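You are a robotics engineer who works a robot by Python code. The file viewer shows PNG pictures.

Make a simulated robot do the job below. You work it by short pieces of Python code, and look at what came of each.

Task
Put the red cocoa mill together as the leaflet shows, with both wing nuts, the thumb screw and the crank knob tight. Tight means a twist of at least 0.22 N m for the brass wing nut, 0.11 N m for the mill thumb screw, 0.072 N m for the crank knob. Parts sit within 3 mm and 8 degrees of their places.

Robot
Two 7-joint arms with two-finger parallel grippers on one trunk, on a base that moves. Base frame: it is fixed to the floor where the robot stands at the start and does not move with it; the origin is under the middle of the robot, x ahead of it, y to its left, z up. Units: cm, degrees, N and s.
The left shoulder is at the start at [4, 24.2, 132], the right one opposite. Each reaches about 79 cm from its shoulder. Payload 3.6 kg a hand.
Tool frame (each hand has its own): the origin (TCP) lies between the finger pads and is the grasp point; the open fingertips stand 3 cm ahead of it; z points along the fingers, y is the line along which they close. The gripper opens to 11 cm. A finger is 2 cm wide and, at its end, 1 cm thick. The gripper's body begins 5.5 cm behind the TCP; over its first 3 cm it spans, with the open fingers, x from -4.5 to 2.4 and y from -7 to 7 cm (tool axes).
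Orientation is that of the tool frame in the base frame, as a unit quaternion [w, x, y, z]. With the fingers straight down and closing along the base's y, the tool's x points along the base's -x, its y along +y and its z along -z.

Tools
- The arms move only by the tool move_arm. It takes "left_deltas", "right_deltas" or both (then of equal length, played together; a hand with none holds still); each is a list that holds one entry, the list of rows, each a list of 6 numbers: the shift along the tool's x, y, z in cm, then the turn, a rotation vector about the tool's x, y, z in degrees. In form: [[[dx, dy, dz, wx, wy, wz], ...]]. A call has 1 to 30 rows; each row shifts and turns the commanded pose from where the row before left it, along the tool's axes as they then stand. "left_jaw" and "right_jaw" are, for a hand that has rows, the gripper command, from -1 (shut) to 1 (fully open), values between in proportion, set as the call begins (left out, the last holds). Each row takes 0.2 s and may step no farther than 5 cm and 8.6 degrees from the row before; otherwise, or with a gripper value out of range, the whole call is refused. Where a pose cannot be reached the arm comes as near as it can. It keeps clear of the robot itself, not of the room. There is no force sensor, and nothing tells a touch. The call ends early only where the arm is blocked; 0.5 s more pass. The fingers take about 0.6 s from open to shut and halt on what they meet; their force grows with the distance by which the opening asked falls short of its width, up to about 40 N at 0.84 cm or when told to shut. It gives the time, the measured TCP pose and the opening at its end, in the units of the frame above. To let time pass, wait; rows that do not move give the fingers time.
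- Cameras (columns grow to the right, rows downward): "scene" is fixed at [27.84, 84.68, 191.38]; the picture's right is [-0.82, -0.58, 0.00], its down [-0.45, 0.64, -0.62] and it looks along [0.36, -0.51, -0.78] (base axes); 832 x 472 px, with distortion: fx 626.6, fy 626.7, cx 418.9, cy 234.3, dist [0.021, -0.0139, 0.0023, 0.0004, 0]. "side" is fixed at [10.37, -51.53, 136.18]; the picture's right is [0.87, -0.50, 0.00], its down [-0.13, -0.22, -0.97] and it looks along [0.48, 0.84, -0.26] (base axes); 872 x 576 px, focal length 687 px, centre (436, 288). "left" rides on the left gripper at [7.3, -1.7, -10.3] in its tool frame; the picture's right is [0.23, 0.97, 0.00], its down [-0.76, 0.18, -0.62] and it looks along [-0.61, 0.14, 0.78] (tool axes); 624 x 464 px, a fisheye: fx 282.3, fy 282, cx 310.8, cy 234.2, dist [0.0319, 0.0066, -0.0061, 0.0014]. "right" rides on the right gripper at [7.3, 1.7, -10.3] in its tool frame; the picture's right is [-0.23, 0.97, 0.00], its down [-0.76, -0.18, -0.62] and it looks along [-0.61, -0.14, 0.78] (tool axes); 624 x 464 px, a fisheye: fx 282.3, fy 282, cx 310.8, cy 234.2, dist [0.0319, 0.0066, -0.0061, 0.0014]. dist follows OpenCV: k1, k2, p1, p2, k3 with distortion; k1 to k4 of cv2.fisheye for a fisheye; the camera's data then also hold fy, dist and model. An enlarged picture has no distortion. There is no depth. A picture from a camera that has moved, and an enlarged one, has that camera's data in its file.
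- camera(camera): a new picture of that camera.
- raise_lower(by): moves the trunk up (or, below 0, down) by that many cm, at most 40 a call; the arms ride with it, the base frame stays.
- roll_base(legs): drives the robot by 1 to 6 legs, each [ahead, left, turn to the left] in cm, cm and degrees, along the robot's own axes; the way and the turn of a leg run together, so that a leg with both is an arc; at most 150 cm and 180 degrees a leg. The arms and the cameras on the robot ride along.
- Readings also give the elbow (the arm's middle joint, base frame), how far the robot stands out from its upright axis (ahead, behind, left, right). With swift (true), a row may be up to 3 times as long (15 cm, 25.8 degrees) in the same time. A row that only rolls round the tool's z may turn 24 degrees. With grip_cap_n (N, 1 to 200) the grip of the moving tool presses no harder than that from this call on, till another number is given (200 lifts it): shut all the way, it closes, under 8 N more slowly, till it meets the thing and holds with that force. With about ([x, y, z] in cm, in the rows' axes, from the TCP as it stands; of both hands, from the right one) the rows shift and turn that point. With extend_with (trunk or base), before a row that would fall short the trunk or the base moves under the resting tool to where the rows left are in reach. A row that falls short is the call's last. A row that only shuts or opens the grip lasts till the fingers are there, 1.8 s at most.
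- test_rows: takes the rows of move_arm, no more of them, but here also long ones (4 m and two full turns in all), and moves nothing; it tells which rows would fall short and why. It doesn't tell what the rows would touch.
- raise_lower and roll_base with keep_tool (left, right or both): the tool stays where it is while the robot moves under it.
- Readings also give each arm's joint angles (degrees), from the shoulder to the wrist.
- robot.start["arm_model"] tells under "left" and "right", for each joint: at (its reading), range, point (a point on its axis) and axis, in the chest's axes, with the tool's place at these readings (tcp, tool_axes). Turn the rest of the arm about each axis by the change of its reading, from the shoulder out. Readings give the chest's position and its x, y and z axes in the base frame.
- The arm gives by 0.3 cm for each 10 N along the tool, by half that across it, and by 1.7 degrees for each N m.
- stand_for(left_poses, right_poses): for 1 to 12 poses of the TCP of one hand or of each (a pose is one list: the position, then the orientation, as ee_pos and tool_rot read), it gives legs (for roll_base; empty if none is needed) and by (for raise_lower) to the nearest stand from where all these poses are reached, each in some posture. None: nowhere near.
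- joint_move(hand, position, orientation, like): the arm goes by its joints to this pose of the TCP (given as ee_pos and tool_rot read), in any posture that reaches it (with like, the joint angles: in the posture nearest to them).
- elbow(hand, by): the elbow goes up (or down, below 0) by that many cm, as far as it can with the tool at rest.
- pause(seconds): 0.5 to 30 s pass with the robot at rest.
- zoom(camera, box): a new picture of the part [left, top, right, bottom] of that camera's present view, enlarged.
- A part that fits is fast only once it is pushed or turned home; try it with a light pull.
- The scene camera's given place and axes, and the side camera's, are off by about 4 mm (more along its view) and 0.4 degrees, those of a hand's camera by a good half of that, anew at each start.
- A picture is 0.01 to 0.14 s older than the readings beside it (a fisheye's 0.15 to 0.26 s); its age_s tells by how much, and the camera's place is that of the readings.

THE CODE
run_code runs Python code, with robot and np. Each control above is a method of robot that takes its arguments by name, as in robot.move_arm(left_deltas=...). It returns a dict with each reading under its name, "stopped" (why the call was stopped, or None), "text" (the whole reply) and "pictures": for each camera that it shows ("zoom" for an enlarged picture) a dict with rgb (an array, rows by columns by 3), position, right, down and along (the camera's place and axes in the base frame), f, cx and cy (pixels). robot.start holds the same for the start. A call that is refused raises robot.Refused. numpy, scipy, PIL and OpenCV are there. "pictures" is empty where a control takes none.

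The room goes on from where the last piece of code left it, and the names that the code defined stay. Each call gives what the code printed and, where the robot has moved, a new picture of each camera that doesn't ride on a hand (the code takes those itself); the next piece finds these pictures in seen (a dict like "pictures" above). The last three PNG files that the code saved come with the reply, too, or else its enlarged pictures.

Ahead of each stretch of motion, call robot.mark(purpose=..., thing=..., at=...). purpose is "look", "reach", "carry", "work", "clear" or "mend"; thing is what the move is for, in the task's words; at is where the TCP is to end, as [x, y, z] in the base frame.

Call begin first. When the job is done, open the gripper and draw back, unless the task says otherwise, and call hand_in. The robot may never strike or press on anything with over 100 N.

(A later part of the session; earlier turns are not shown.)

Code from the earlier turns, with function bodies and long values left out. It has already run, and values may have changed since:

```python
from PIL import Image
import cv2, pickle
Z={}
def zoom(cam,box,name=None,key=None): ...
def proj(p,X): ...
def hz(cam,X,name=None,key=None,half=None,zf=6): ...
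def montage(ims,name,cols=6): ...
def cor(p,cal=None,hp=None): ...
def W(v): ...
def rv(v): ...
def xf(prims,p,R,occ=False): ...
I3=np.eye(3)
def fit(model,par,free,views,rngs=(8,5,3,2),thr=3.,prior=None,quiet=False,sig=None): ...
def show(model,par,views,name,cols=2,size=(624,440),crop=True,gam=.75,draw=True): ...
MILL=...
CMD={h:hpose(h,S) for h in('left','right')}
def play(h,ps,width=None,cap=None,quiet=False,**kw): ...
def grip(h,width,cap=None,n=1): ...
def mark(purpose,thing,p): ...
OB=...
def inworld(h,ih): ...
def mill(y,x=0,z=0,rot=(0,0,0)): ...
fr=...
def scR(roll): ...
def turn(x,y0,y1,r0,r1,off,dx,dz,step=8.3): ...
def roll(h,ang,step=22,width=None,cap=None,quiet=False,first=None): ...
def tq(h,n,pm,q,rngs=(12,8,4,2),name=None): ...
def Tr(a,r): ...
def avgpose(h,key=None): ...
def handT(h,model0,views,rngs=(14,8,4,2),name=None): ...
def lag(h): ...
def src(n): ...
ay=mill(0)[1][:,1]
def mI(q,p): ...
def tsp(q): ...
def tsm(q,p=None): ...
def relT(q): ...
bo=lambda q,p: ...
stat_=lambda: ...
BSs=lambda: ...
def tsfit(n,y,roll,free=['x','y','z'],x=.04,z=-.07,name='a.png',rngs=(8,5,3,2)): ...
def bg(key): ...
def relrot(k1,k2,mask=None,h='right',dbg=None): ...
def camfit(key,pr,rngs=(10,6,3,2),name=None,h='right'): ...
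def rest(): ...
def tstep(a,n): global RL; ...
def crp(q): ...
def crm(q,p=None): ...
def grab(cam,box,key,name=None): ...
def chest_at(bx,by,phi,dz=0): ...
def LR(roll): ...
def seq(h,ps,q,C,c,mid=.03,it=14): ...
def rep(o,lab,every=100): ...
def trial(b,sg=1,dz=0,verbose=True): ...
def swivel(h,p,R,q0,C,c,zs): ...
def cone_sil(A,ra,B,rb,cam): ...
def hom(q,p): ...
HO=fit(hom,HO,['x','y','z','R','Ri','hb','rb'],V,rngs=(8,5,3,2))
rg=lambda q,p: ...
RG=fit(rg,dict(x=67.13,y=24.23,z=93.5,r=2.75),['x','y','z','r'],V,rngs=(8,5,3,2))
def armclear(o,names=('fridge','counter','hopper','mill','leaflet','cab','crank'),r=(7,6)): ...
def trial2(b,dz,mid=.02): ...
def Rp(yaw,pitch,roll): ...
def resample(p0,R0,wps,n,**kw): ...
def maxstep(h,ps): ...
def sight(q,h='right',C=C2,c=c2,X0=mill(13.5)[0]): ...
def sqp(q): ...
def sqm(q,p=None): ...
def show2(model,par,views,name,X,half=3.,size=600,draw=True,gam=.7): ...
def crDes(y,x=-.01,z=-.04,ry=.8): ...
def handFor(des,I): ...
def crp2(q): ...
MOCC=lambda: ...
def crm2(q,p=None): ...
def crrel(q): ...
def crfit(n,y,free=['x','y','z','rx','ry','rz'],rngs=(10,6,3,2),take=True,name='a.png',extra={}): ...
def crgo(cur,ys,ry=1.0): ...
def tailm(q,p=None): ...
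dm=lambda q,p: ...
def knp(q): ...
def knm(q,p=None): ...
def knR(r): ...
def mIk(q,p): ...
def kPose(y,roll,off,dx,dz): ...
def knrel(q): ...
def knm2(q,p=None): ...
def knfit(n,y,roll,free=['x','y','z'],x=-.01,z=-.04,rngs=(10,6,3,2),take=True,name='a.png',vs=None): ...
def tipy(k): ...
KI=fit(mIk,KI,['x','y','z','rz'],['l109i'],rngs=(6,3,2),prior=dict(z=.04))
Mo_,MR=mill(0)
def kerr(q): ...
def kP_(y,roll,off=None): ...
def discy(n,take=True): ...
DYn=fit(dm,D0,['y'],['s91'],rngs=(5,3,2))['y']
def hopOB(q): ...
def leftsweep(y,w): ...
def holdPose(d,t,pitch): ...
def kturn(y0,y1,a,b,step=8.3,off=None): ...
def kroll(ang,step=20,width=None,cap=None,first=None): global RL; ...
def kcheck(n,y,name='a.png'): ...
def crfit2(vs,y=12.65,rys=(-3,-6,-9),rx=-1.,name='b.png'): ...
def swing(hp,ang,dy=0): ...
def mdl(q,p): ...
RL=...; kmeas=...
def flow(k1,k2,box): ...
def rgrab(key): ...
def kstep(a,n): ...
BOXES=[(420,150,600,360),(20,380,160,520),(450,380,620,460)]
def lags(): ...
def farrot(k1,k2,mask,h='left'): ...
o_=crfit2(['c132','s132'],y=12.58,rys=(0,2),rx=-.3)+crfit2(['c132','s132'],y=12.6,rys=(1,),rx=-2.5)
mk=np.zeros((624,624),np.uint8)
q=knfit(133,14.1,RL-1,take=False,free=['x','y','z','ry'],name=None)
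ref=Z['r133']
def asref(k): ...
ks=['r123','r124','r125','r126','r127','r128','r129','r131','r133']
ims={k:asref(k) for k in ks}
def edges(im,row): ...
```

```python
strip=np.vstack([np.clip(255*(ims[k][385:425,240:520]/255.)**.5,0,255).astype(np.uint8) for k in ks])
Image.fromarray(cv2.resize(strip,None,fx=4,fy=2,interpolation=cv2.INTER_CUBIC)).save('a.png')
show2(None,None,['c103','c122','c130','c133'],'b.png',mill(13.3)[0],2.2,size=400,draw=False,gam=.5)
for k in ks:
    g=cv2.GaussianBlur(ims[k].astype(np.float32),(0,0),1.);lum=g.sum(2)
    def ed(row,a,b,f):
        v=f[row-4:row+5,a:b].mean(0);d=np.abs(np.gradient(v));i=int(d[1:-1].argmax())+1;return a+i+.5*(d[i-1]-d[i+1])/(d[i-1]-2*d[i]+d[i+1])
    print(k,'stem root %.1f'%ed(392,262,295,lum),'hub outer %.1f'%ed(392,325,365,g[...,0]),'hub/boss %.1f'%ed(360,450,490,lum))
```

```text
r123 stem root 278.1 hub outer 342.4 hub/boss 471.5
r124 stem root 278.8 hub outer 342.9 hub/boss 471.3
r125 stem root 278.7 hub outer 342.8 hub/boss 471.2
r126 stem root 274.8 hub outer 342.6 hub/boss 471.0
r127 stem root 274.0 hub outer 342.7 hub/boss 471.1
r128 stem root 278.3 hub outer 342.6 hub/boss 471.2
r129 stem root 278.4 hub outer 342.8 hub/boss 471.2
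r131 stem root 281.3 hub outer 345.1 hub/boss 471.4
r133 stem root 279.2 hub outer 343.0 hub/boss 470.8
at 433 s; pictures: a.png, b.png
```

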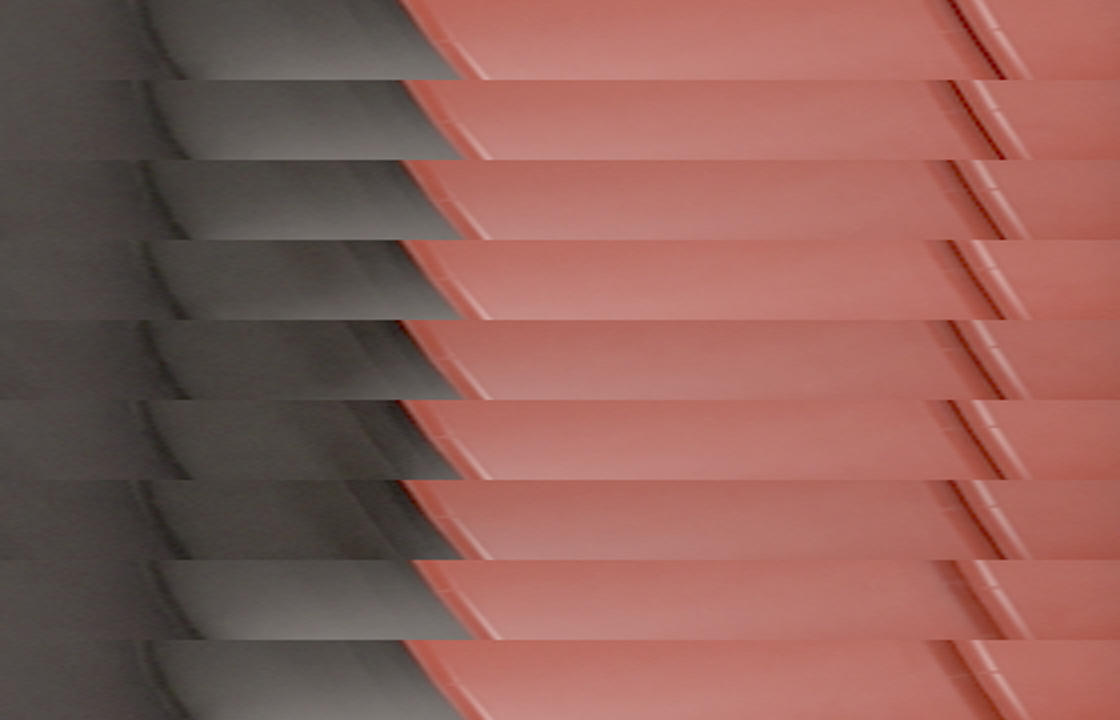

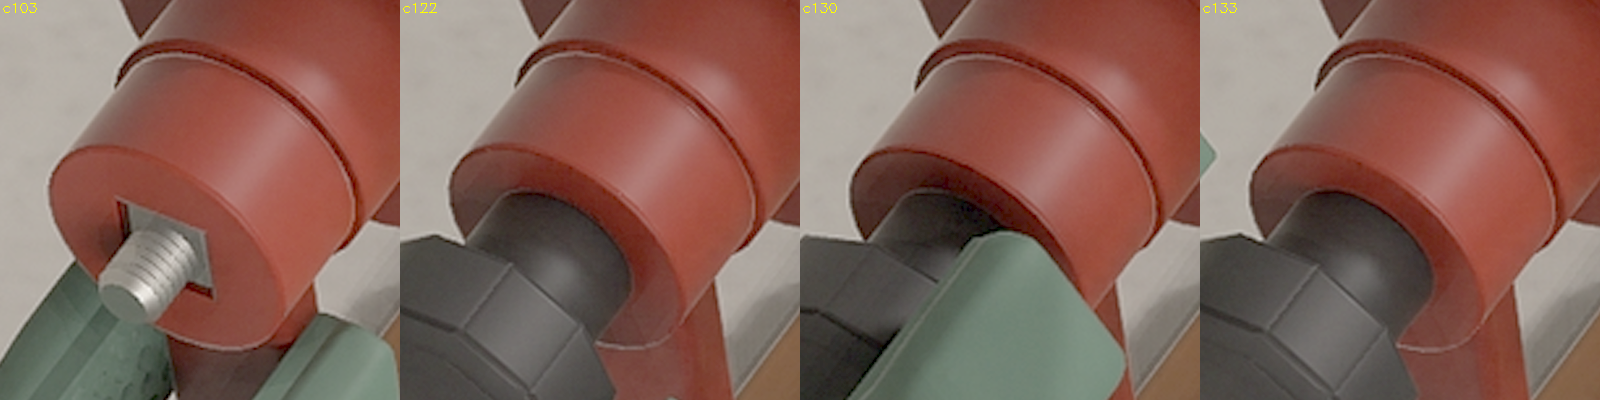

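```python
mark('work','crank knob',CMD['left'][0])
pr_,Rr_=CMD['right']
play('right',[(pr_+.04*ay,Rr_)]*4,width=0,cap=10);rest();rgrab('rr0')
h='left';p,R=CMD[h]
kroll(25,step=5,width=0,cap=35,first=(p+MR@np.array([-.03,.08,0]),R@rv([0,0,0])));rest();kmeas(134);rgrab('rr134');print([flow('rr0','rr134',b) for b in BOXES]);lags();print('disc',discy(134)-DYn)
show2(None,None,['s91','s133d','s134d'],'c.png',mill(-3,0,0)[0],1.2,size=400,draw=False,gam=.6)
```

```text
right t 435.6 tcp [ 80.5   21.54 103.36] read-cmd [0.08 0.02 0.08] rot(tool) [ 0.06 -0.23 -0.06] w 0.76 q [101.1, -18.9, -116.0, 61.2, -151.6, 72.0, 76.7] el [ 53.  -3. 124.] cz 123.2
left t 439.2 tcp [ 82.62  27.18 109.95] read-cmd [ 0.15  0.18 -0.01] rot(tool) [ 0.1  -0.   -0.47] w 2.98 q [58.7, 8.6, 21.3, 51.2, 131.3, -134.1, -105.5] el [ 54.  39. 106.] cz 123.16
x=0.126(0.012) y=-0.020(0.005) z=4.236(0.023) rz=-4.218(0.513) | n [109] med 0.84
hx=-0.153(0.021) hy=0.211(0.059) hz=-0.069(0.021) hrx=-0.051(0.092) hry=0.276(0.236) hrz=-0.006(0.108) | n [176] med 0.32
RL 259.2 lag cam [-0.02  0.14 -0.58] read -0.30 knob in hand -4.22 w 2.98 right off [0.08 0.28 0.02]
[array([5.33, 0.29]), array([ 2.43, -0.11]), array([2.15, 2.77])]
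lag read -0.3 fk -0.32
disc 0.045650066609623785
at 440 s; pictures: scene, side, b.png, a.png, c.png
```

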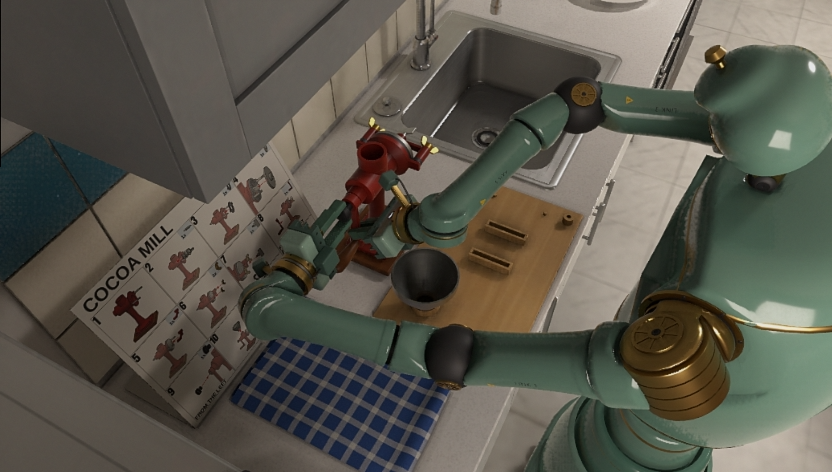

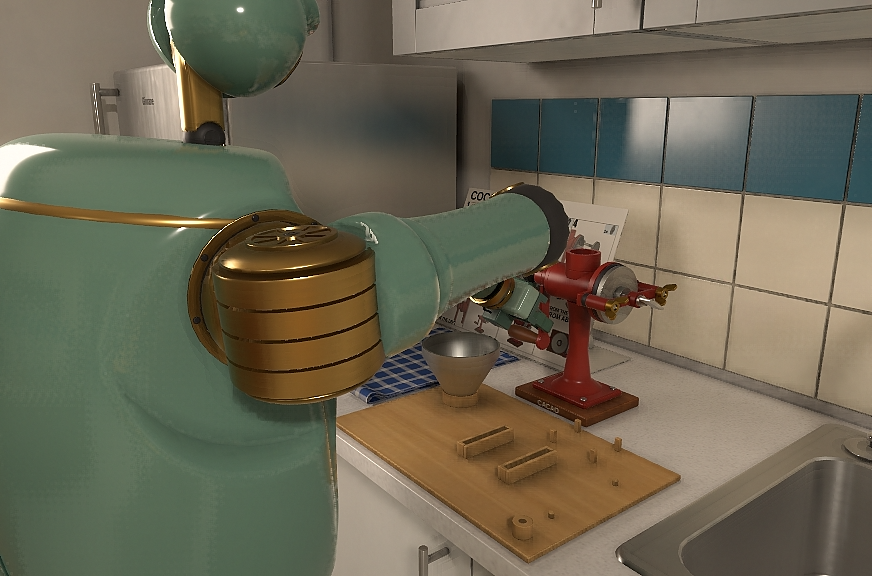

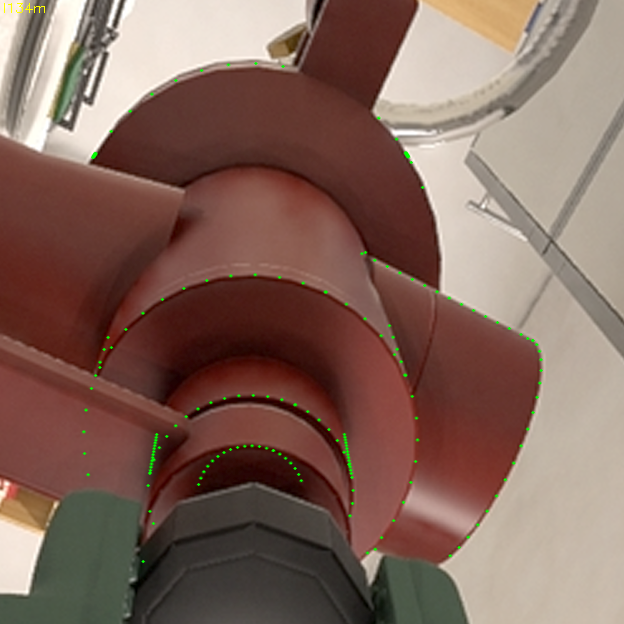

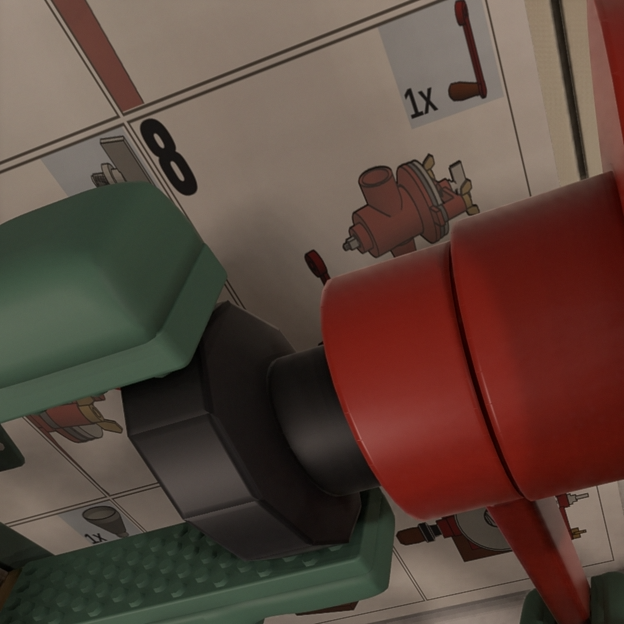

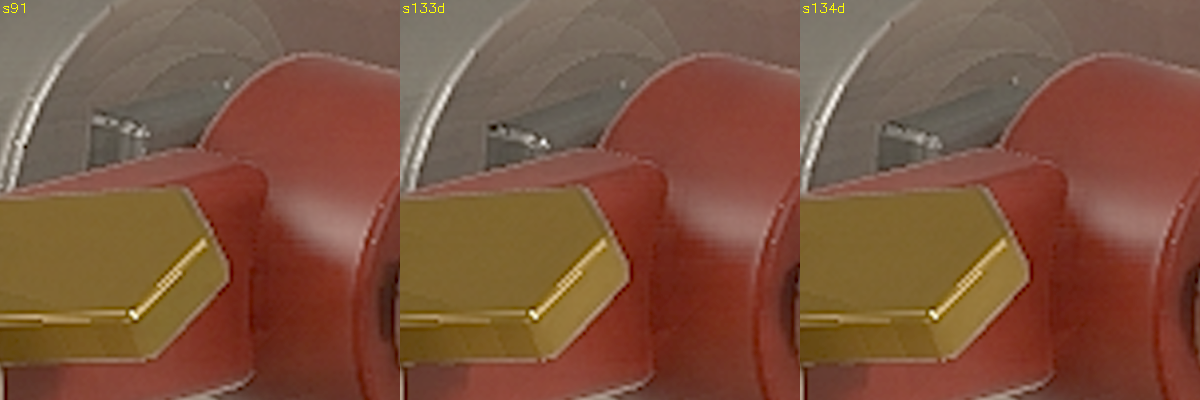

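```python
for r_ in(-10,-16,-22):
    k=fit(mIk,dict(KI,x=0.08,y=0.,z=4.25,rz=float(r_)),['x','y','z','rz'],['l134i'],rngs=(8,5,3,2),prior=dict(z=.04))
show(mIk,k,['l134i'],'a.png',size=(500,500),crop=False)
grab('left',[210,20,470,200],'lA','b.png')
```

```text
x=0.163(0.008) y=-0.046(0.003) z=4.184(0.014) rz=-9.573(0.211) | n [128] med 0.38
x=0.168(0.009) y=-0.047(0.004) z=4.176(0.016) rz=-10.303(0.289) | n [116] med 0.45
x=0.159(0.012) y=-0.022(0.005) z=4.162(0.025) rz=-19.799(0.332) | n [104] med 0.73
at 440 s; pictures: a.png, b.png
```

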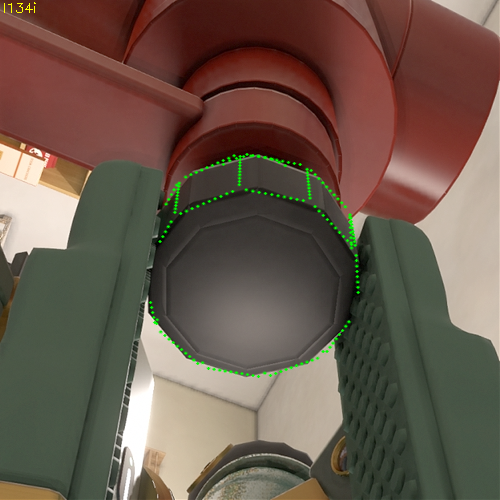

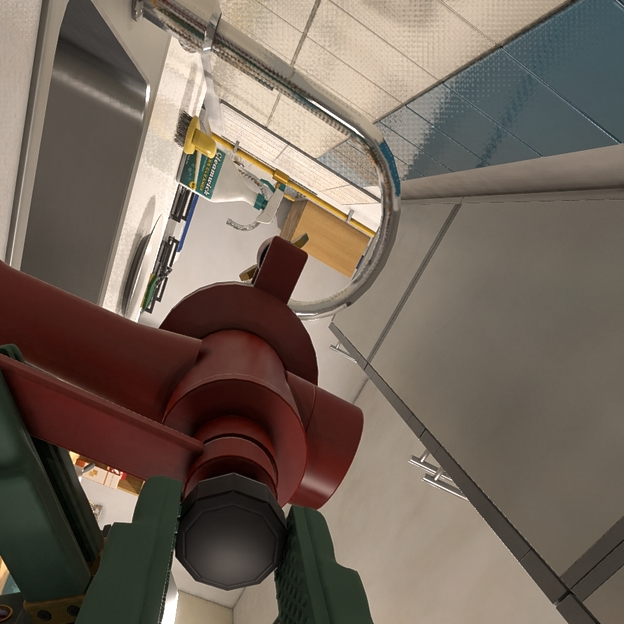

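```python
rgrab('rr0b')
kroll(15,step=4,cap=200,width=None);rest()
hz(h,inworld(h,(np.array([0,0,2.5]),I3))[0],None,'l135i',zf=4.5)
for r_ in(-10,-17,-25):
    k=fit(mIk,dict(KI,x=0.14,y=-.04,z=4.2,rz=float(r_)),['x','y','z','rz'],['l135i'],rngs=(8,5,3,2),prior=dict(z=.04))
montage([Z['l134i']['rgb'],Z['l135i']['rgb']],'a.png',2)
rgrab('rr135');print([flow('rr0','rr135',b) for b in BOXES]);lags();print('disc',discy(135)-DYn)
hz('right',mill(14)[0],'b.png','r135',zf=3)
```

```text
left t 441.1 tcp [ 82.62  27.17 109.95] read-cmd [ 0.14  0.17 -0.01] rot(tool) [ 0.03  0.03 -0.75] w 2.97 q [59.2, 7.4, 24.0, 51.2, 130.2, -136.5, -118.7] el [ 55.  38. 106.] cz 123.19
x=0.162(0.008) y=-0.043(0.003) z=4.183(0.015) rz=-9.738(0.261) | n [129] med 0.48
x=0.151(0.009) y=-0.042(0.004) z=4.193(0.016) rz=-11.876(0.386) | n [110] med 0.53
x=0.162(0.016) y=-0.043(0.006) z=4.168(0.034) rz=-25.280(0.320) | n [87] med 0.85
[array([4.99, 0.68]), array([1.07, 1.02]), array([2.1 , 4.31])]
lag read -0.26 fk -0.42
disc 0.04352272667289636
at 442 s; pictures: scene, side, a.png, b.png
```

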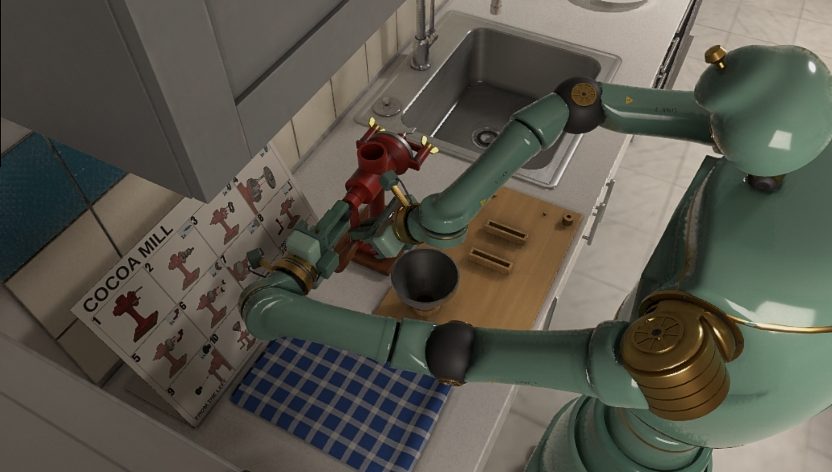

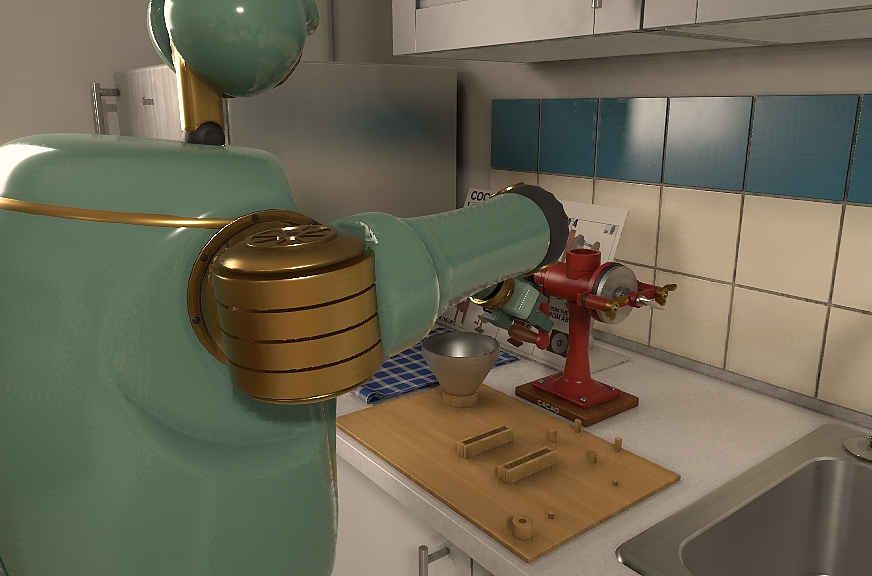

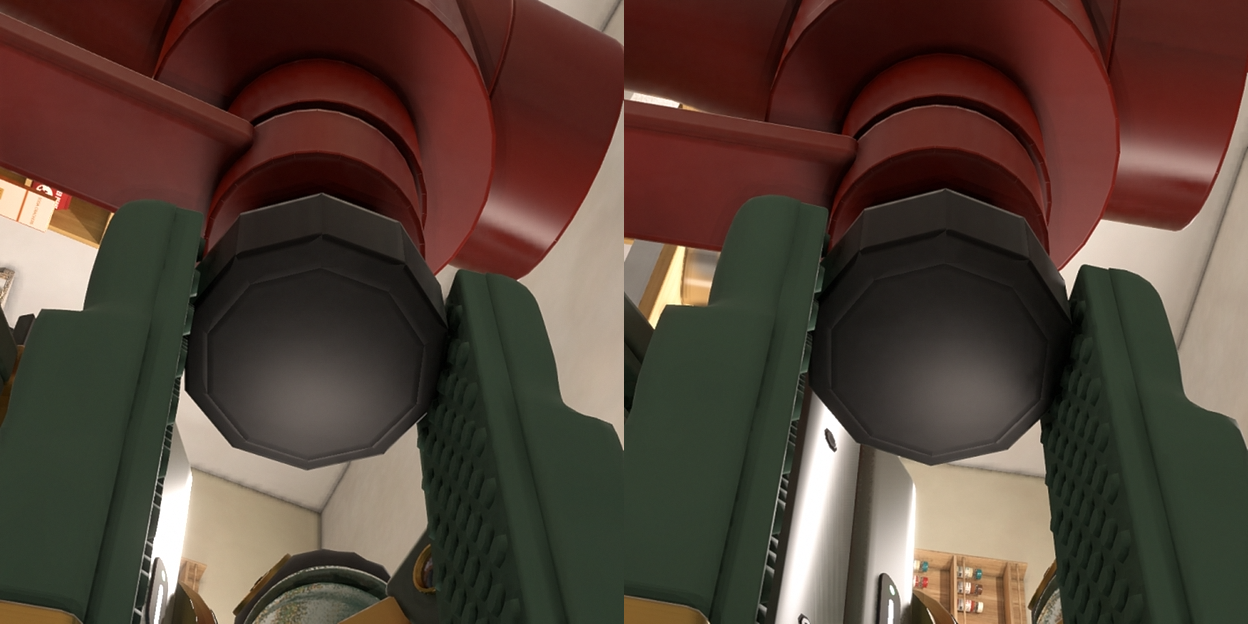

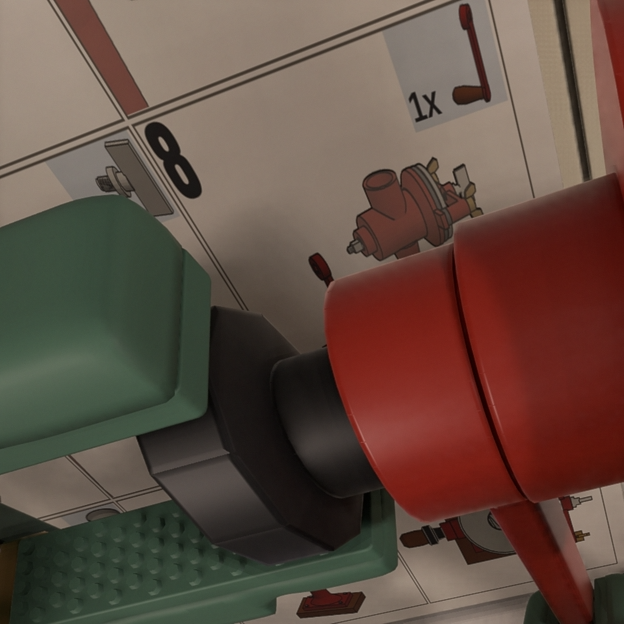

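```python
def kstep2(a,n,prev):
    kroll(a,step=5);rest()
    hz(h,inworld(h,(np.array([0,0,2.5]),I3))[0],None,f'l{n}i',zf=4.5)
    for r_ in(-10,-19,-28):
        k=fit(mIk,dict(KI,x=0.14,y=-.04,z=4.2,rz=float(r_)),['x','y','z','rz'],[f'l{n}i'],rngs=(8,5,3,2),prior=dict(z=.04))
    montage([Z[f'l{prev}i']['rgb'],Z[f'l{n}i']['rgb']],'a.png',2)
    rgrab(f'rr{n}');print([flow('rr0',f'rr{n}',b) for b in BOXES]);lags();print('disc',discy(n)-DYn)
    show2(None,None,['s91','s134d',f's{n}d'],'c.png',mill(-3,0,0)[0],1.2,size=400,draw=False,gam=.6)
kstep2(25,136,135)
```

```text
left t 443.1 tcp [ 82.62  27.08 109.99] read-cmd [0.15 0.08 0.03] rot(tool) [-0.07  0.1  -1.47] w 2.98 q [60.3, 5.4, 28.7, 51.0, 128.5, -140.8, -140.7] el [ 55.  37. 107.] cz 123.19
x=0.055(0.009) y=-0.026(0.004) z=4.252(0.014) rz=-12.110(0.207) | n [137] med 0.57
x=0.081(0.011) y=-0.034(0.005) z=4.224(0.018) rz=-14.988(0.250) | n [126] med 0.65
x=0.093(0.012) y=-0.049(0.006) z=4.183(0.023) rz=-29.584(0.367) | n [92] med 0.72
[array([ 6.19, 10.12]), array([1.46, 6.59]), array([ 3.52, 10.25])]
lag read -1.3 fk -1.28
disc 0.029290720384492097
at 444 s; pictures: scene, side, a.png, c.png
```

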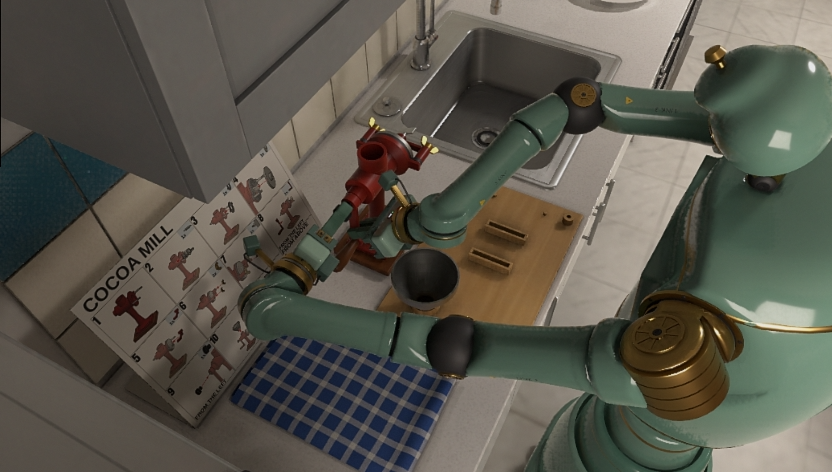

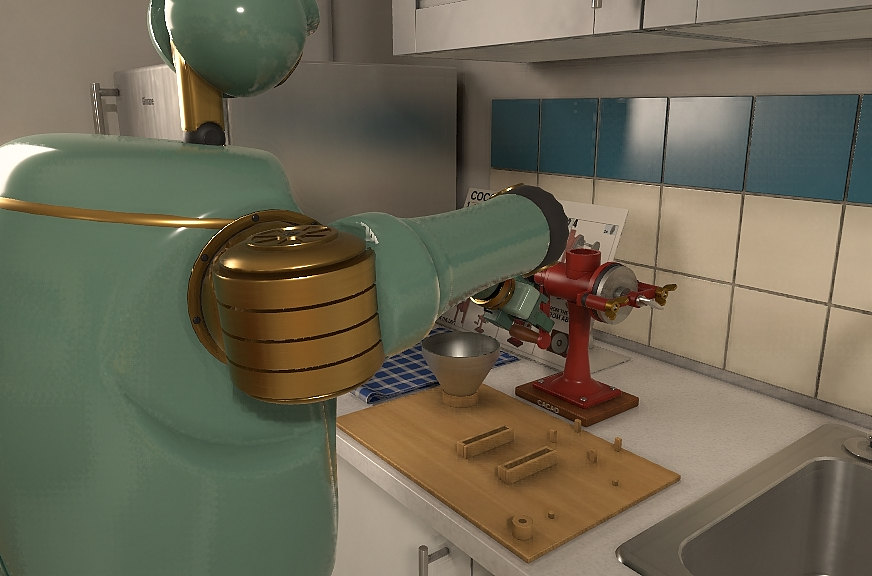

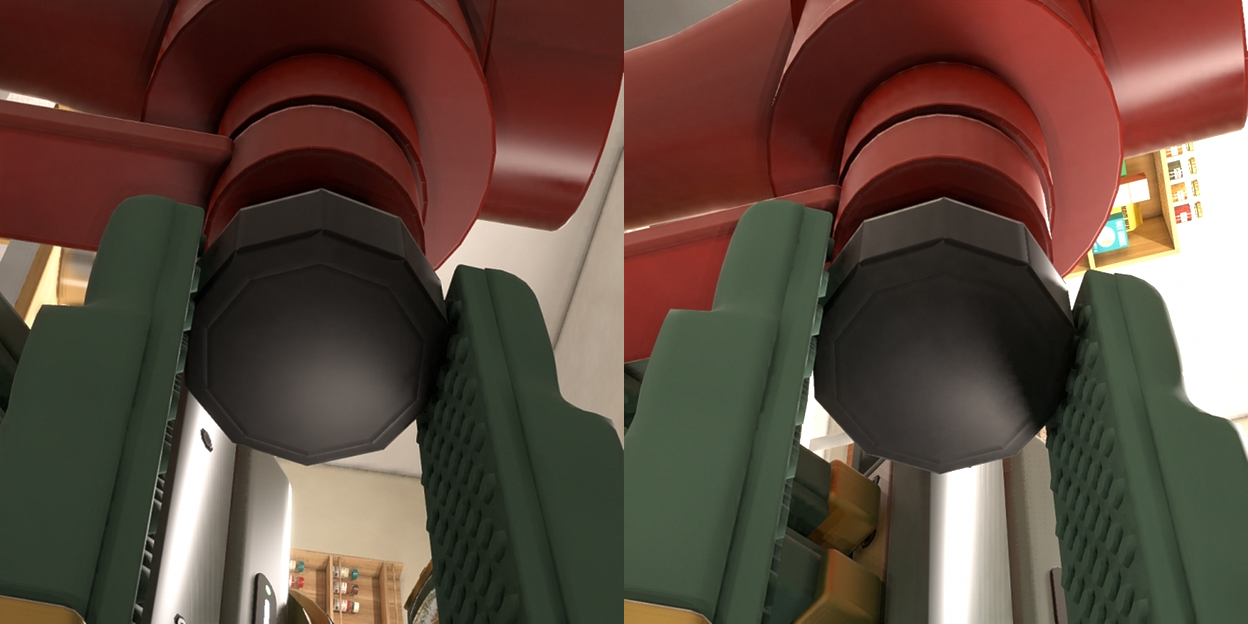

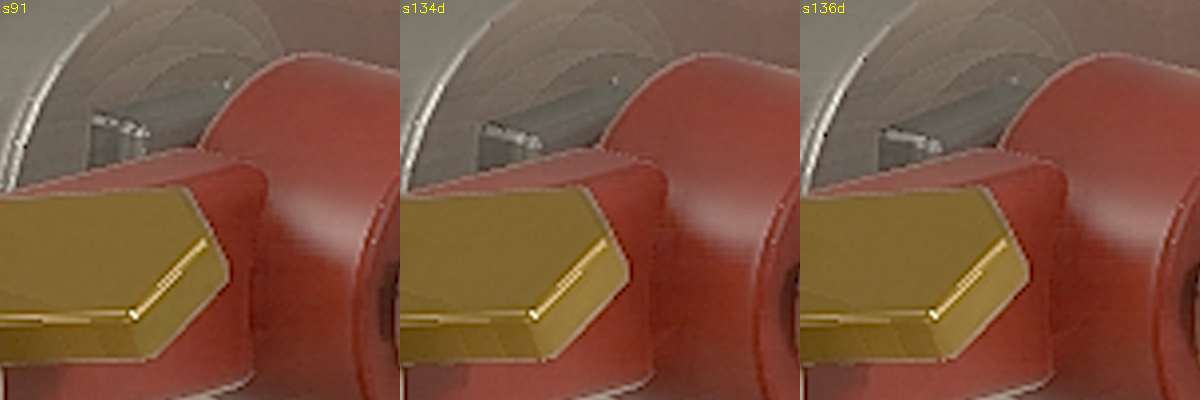

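```python
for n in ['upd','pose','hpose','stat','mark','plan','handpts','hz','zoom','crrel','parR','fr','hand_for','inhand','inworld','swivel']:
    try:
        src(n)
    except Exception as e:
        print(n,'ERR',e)
print(HO,RG,MILL)
hz('scene',mill(10)[0],None,'cA',zf=2.6);hz('side',mill(10)[0],None,'sA',zf=2.2)
montage([Z['cA']['rgb'],Z['sA']['rgb']],'a.png',2)
```

```text
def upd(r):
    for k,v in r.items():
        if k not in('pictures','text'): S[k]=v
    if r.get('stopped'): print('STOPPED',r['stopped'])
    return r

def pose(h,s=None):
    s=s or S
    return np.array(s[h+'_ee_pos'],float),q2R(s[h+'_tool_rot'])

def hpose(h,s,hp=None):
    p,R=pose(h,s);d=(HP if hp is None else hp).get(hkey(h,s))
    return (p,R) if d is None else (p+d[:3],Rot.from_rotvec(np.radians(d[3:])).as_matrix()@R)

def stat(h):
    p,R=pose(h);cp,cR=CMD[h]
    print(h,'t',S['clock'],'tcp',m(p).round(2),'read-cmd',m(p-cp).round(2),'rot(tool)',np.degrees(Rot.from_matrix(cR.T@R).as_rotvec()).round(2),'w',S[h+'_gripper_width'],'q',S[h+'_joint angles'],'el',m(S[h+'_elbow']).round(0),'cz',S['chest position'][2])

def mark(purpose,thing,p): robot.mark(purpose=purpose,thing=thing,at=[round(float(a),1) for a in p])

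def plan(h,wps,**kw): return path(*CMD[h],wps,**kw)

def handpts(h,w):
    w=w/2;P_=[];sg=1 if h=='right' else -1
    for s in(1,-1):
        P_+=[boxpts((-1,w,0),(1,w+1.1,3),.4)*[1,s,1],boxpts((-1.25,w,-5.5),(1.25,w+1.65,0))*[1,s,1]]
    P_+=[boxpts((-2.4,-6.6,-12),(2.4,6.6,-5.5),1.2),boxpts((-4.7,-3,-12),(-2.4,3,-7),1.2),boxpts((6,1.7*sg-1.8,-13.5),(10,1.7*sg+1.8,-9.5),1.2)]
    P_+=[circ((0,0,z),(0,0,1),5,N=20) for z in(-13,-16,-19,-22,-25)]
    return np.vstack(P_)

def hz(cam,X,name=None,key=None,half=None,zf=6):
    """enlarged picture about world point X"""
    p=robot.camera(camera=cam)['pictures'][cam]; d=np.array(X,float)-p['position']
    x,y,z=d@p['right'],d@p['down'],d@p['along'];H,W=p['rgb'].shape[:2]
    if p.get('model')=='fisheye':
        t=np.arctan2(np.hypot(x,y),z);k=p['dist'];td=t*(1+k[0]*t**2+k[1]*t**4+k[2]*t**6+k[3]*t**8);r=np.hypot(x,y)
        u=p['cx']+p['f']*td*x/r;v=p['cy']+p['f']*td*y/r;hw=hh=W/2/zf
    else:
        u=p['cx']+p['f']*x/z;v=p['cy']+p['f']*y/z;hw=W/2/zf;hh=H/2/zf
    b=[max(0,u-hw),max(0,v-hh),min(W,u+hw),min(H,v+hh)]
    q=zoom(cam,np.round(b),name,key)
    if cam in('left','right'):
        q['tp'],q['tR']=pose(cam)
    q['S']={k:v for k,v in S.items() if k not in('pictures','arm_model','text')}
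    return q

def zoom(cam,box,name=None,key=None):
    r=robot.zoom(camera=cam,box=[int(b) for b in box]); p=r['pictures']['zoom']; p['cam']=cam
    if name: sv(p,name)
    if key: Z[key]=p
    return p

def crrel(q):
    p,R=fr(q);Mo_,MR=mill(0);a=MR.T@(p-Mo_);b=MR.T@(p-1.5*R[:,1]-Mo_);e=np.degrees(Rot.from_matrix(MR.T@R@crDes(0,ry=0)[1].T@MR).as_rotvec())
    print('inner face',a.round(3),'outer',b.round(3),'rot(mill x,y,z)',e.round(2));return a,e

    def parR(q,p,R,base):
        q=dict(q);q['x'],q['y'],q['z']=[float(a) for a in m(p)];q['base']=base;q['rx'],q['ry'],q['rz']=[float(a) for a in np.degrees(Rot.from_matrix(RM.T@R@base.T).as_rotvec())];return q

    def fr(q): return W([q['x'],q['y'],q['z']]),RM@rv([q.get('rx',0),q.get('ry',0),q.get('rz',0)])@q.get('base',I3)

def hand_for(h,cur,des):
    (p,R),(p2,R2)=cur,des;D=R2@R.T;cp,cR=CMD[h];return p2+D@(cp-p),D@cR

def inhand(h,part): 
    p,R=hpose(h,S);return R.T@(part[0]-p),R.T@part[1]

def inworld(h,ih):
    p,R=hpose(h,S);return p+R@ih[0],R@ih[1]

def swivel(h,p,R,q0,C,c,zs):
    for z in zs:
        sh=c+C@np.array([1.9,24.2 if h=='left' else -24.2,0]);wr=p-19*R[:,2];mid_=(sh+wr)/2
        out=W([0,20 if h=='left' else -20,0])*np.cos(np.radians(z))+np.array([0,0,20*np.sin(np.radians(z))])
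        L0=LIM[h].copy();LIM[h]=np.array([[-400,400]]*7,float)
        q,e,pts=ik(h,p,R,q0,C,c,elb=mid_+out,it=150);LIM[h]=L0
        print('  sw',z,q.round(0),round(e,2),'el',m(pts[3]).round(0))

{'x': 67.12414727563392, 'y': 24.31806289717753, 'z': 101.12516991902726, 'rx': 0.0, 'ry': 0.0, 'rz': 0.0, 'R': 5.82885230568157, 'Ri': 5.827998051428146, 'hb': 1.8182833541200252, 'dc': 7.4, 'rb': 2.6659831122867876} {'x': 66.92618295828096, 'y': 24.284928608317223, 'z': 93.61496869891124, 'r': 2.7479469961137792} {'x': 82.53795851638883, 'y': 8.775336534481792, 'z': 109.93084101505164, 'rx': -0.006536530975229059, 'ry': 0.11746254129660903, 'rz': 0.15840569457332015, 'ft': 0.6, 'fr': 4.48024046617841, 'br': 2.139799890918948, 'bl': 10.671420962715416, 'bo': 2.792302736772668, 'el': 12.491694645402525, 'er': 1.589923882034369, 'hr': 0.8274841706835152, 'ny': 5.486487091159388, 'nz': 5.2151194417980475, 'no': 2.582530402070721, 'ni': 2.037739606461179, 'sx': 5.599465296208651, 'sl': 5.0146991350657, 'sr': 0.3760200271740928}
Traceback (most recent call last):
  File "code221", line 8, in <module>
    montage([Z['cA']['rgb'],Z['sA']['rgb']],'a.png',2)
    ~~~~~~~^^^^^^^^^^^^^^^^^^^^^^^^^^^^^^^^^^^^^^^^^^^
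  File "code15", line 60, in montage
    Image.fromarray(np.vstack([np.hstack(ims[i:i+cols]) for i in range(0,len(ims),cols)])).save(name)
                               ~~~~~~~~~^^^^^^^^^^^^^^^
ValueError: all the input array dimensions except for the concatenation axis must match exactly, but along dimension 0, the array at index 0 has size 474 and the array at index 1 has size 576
at 444 s; pictures: 1540_zoom.png, 1542_zoom.png
```

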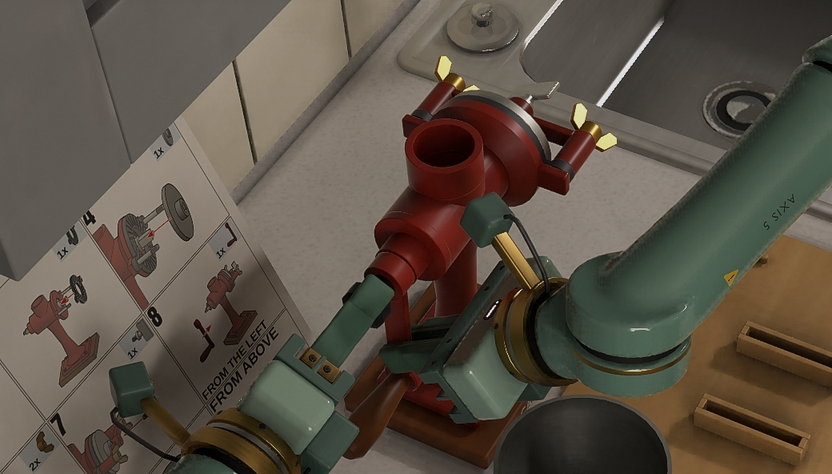

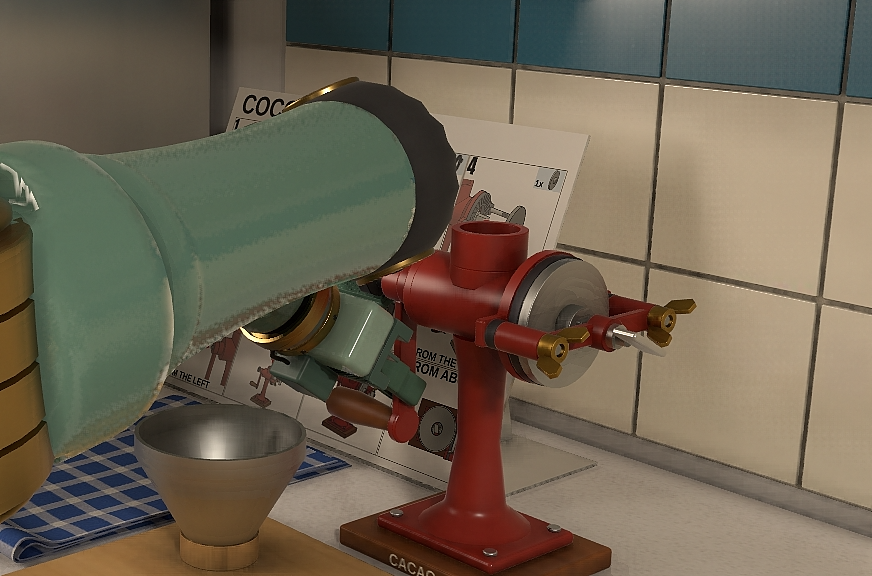

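```python
print(OB['cab'])
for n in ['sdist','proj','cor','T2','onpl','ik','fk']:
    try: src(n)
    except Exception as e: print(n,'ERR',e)
a=zoom('scene',[0,0,832,472],None,'cF');b=zoom('side',[0,0,872,576],None,'sF')
for k in('cF','sF'):
    p=cor(Z[k]);im=(255*(p['rgb']/255.)**.7).astype(np.uint8).copy()
    for y in np.arange(-40,72,2.):
        uv=proj(p,W([76,y,145]));cv2.circle(im,(int(uv[0]),int(uv[1])),2,(0,255,0),-1)
    Image.fromarray(im).save(k+'.png')
hz('side',W([67.1,24.3,97.5]),'hs.png','sH',zf=6)
```

```text
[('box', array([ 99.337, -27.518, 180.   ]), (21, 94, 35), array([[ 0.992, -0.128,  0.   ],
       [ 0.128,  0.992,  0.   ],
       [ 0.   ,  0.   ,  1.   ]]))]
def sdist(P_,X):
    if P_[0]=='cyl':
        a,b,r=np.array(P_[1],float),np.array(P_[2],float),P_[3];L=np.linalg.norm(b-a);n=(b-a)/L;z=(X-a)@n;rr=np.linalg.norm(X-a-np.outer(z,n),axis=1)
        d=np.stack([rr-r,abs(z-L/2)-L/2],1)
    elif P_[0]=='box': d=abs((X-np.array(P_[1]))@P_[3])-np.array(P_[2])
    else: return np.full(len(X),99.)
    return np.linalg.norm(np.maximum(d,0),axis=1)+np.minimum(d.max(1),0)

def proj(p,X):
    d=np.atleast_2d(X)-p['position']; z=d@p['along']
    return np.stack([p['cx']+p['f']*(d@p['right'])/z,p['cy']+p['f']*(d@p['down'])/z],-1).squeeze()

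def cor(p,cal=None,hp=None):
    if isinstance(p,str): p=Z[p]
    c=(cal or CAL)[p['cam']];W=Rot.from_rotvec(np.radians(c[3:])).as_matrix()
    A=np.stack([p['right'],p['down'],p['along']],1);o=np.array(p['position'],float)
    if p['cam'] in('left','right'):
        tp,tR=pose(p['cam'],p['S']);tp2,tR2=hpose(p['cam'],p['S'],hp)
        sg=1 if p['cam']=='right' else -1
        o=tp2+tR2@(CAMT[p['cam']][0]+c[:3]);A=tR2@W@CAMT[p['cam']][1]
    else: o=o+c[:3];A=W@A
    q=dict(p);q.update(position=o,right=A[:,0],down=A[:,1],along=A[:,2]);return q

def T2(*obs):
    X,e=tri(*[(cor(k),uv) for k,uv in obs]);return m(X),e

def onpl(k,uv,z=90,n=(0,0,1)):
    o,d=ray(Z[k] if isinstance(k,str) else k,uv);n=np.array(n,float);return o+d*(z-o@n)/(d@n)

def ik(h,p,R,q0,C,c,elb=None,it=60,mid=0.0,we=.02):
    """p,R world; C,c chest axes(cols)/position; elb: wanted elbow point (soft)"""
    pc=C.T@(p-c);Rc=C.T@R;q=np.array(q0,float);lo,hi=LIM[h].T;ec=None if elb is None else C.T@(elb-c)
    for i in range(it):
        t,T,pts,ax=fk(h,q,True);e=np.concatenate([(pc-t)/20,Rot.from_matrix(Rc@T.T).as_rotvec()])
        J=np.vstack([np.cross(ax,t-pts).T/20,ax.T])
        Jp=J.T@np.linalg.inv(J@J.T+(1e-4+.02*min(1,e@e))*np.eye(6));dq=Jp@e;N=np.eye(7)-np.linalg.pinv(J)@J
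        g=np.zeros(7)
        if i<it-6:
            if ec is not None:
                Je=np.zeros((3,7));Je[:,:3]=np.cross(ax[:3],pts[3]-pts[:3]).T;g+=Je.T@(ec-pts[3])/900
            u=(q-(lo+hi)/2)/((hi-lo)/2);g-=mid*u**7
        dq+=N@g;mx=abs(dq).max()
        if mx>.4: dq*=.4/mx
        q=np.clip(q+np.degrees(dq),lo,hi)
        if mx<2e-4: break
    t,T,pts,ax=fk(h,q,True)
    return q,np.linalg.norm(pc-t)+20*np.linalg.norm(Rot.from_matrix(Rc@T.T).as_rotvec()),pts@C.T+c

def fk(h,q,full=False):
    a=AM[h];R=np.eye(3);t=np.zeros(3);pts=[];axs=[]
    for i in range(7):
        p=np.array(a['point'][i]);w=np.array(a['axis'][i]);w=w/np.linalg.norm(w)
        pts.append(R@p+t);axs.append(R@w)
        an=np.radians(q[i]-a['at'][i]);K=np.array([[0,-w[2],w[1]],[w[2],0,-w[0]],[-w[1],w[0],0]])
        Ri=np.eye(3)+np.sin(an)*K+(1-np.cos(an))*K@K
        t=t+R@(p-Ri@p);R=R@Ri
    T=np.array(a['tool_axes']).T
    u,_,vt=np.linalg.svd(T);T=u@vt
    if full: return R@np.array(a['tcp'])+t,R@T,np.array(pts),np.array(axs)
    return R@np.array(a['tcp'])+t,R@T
at 444 s; pictures: cF.png, sF.png, hs.png
```

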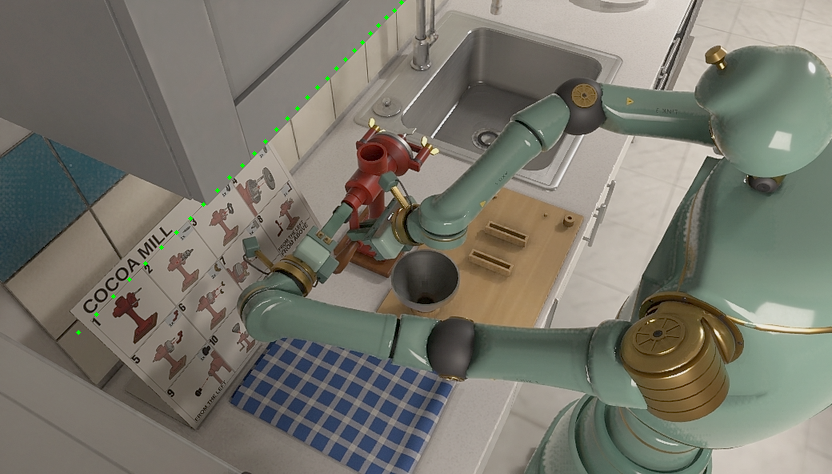

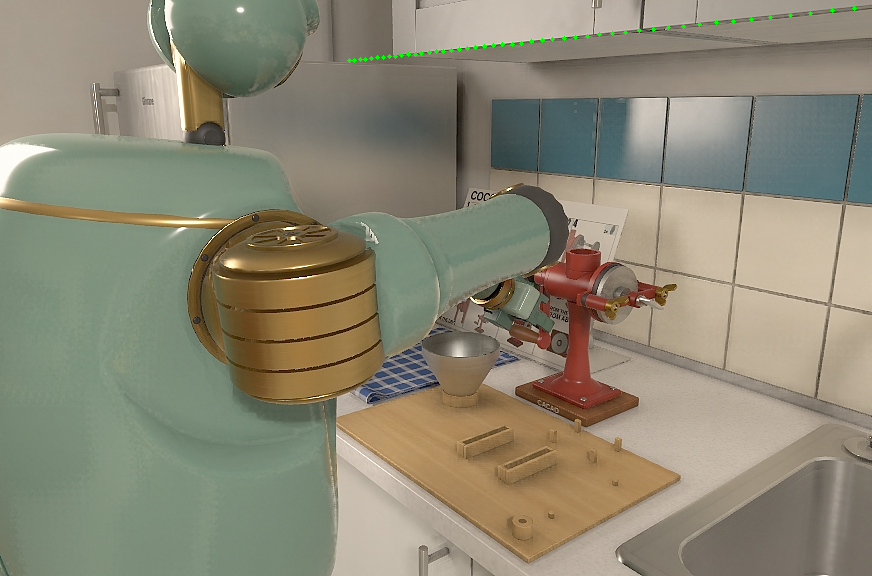

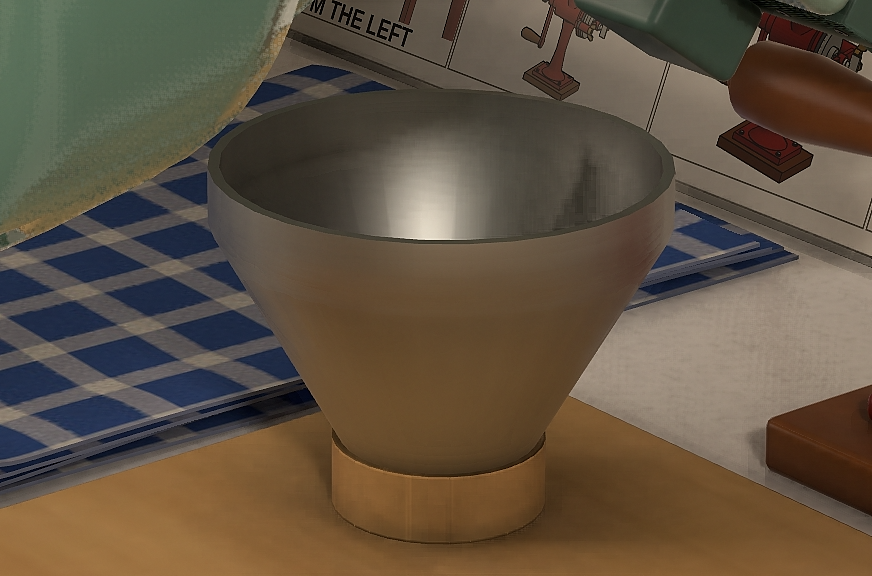

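```python
import types
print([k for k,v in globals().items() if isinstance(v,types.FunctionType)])
print([k for k in Z.keys()][-60:])
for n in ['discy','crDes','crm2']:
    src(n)
hz('scene',W([67.1,24.3,98.5]),None,'cH',zf=5)
q=dict(HO);q.update(R=6.08,Ri=5.8,hb=1.6)
H1=fit(hom,q,['x','y','z','R','Ri','hb','rb','rx','ry'],['cH','sH'],rngs=(5,3,2),prior=dict(rx=2,ry=2))
show2(hom,H1,['cH','sH'],'a.png',W([67.1,24.3,98]),half=7.5,size=800)
```

```text
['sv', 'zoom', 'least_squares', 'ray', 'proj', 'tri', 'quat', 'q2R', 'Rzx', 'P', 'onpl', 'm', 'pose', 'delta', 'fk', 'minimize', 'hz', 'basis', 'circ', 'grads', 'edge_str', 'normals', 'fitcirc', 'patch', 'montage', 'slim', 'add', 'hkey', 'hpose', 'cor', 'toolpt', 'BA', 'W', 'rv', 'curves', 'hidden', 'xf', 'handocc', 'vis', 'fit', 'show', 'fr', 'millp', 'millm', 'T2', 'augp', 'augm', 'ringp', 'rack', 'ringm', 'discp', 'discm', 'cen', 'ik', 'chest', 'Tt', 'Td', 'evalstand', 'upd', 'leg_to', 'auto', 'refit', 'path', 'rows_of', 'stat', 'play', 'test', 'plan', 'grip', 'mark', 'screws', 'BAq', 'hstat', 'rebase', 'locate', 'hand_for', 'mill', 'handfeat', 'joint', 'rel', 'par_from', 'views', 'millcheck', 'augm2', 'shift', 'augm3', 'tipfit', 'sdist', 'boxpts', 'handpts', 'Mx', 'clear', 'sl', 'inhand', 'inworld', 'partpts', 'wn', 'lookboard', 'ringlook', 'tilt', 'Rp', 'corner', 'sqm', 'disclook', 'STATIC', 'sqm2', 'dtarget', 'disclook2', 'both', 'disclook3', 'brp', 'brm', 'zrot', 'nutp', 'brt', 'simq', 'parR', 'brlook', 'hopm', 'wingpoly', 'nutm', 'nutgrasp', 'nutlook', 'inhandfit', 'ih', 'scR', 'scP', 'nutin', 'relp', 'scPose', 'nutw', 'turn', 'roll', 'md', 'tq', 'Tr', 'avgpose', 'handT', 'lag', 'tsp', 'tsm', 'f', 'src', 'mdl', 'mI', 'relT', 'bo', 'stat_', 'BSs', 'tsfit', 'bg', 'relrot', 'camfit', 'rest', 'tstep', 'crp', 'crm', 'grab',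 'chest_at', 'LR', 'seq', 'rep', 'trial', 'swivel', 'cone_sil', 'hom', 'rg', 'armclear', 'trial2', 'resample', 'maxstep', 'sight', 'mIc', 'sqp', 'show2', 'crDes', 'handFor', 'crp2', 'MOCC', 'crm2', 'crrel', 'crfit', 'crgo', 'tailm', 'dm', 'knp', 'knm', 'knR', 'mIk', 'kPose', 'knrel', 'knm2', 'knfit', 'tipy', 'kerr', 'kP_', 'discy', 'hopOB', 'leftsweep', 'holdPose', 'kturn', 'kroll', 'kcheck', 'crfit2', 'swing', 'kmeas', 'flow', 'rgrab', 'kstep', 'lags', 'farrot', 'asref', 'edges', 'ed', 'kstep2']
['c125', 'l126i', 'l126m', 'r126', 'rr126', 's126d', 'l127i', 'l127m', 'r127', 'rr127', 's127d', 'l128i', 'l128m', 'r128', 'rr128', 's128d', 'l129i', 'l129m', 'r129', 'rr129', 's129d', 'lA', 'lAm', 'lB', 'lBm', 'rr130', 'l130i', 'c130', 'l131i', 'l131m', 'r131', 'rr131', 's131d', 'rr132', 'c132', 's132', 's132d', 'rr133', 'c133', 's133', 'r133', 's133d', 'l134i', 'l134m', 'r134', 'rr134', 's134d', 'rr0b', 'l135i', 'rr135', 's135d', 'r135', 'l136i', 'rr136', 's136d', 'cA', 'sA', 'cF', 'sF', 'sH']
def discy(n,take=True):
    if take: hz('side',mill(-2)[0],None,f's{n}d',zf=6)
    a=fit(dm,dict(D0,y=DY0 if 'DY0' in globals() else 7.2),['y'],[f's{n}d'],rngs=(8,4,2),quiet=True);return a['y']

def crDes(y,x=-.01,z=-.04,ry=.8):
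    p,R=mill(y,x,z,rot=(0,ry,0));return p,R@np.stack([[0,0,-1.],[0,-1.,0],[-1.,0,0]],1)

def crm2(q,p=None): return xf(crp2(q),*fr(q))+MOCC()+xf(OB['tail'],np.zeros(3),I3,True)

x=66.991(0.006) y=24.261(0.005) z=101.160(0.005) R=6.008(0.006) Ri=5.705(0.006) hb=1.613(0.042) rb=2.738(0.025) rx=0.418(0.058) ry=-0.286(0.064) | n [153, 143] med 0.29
at 444 s; pictures: a.png
```

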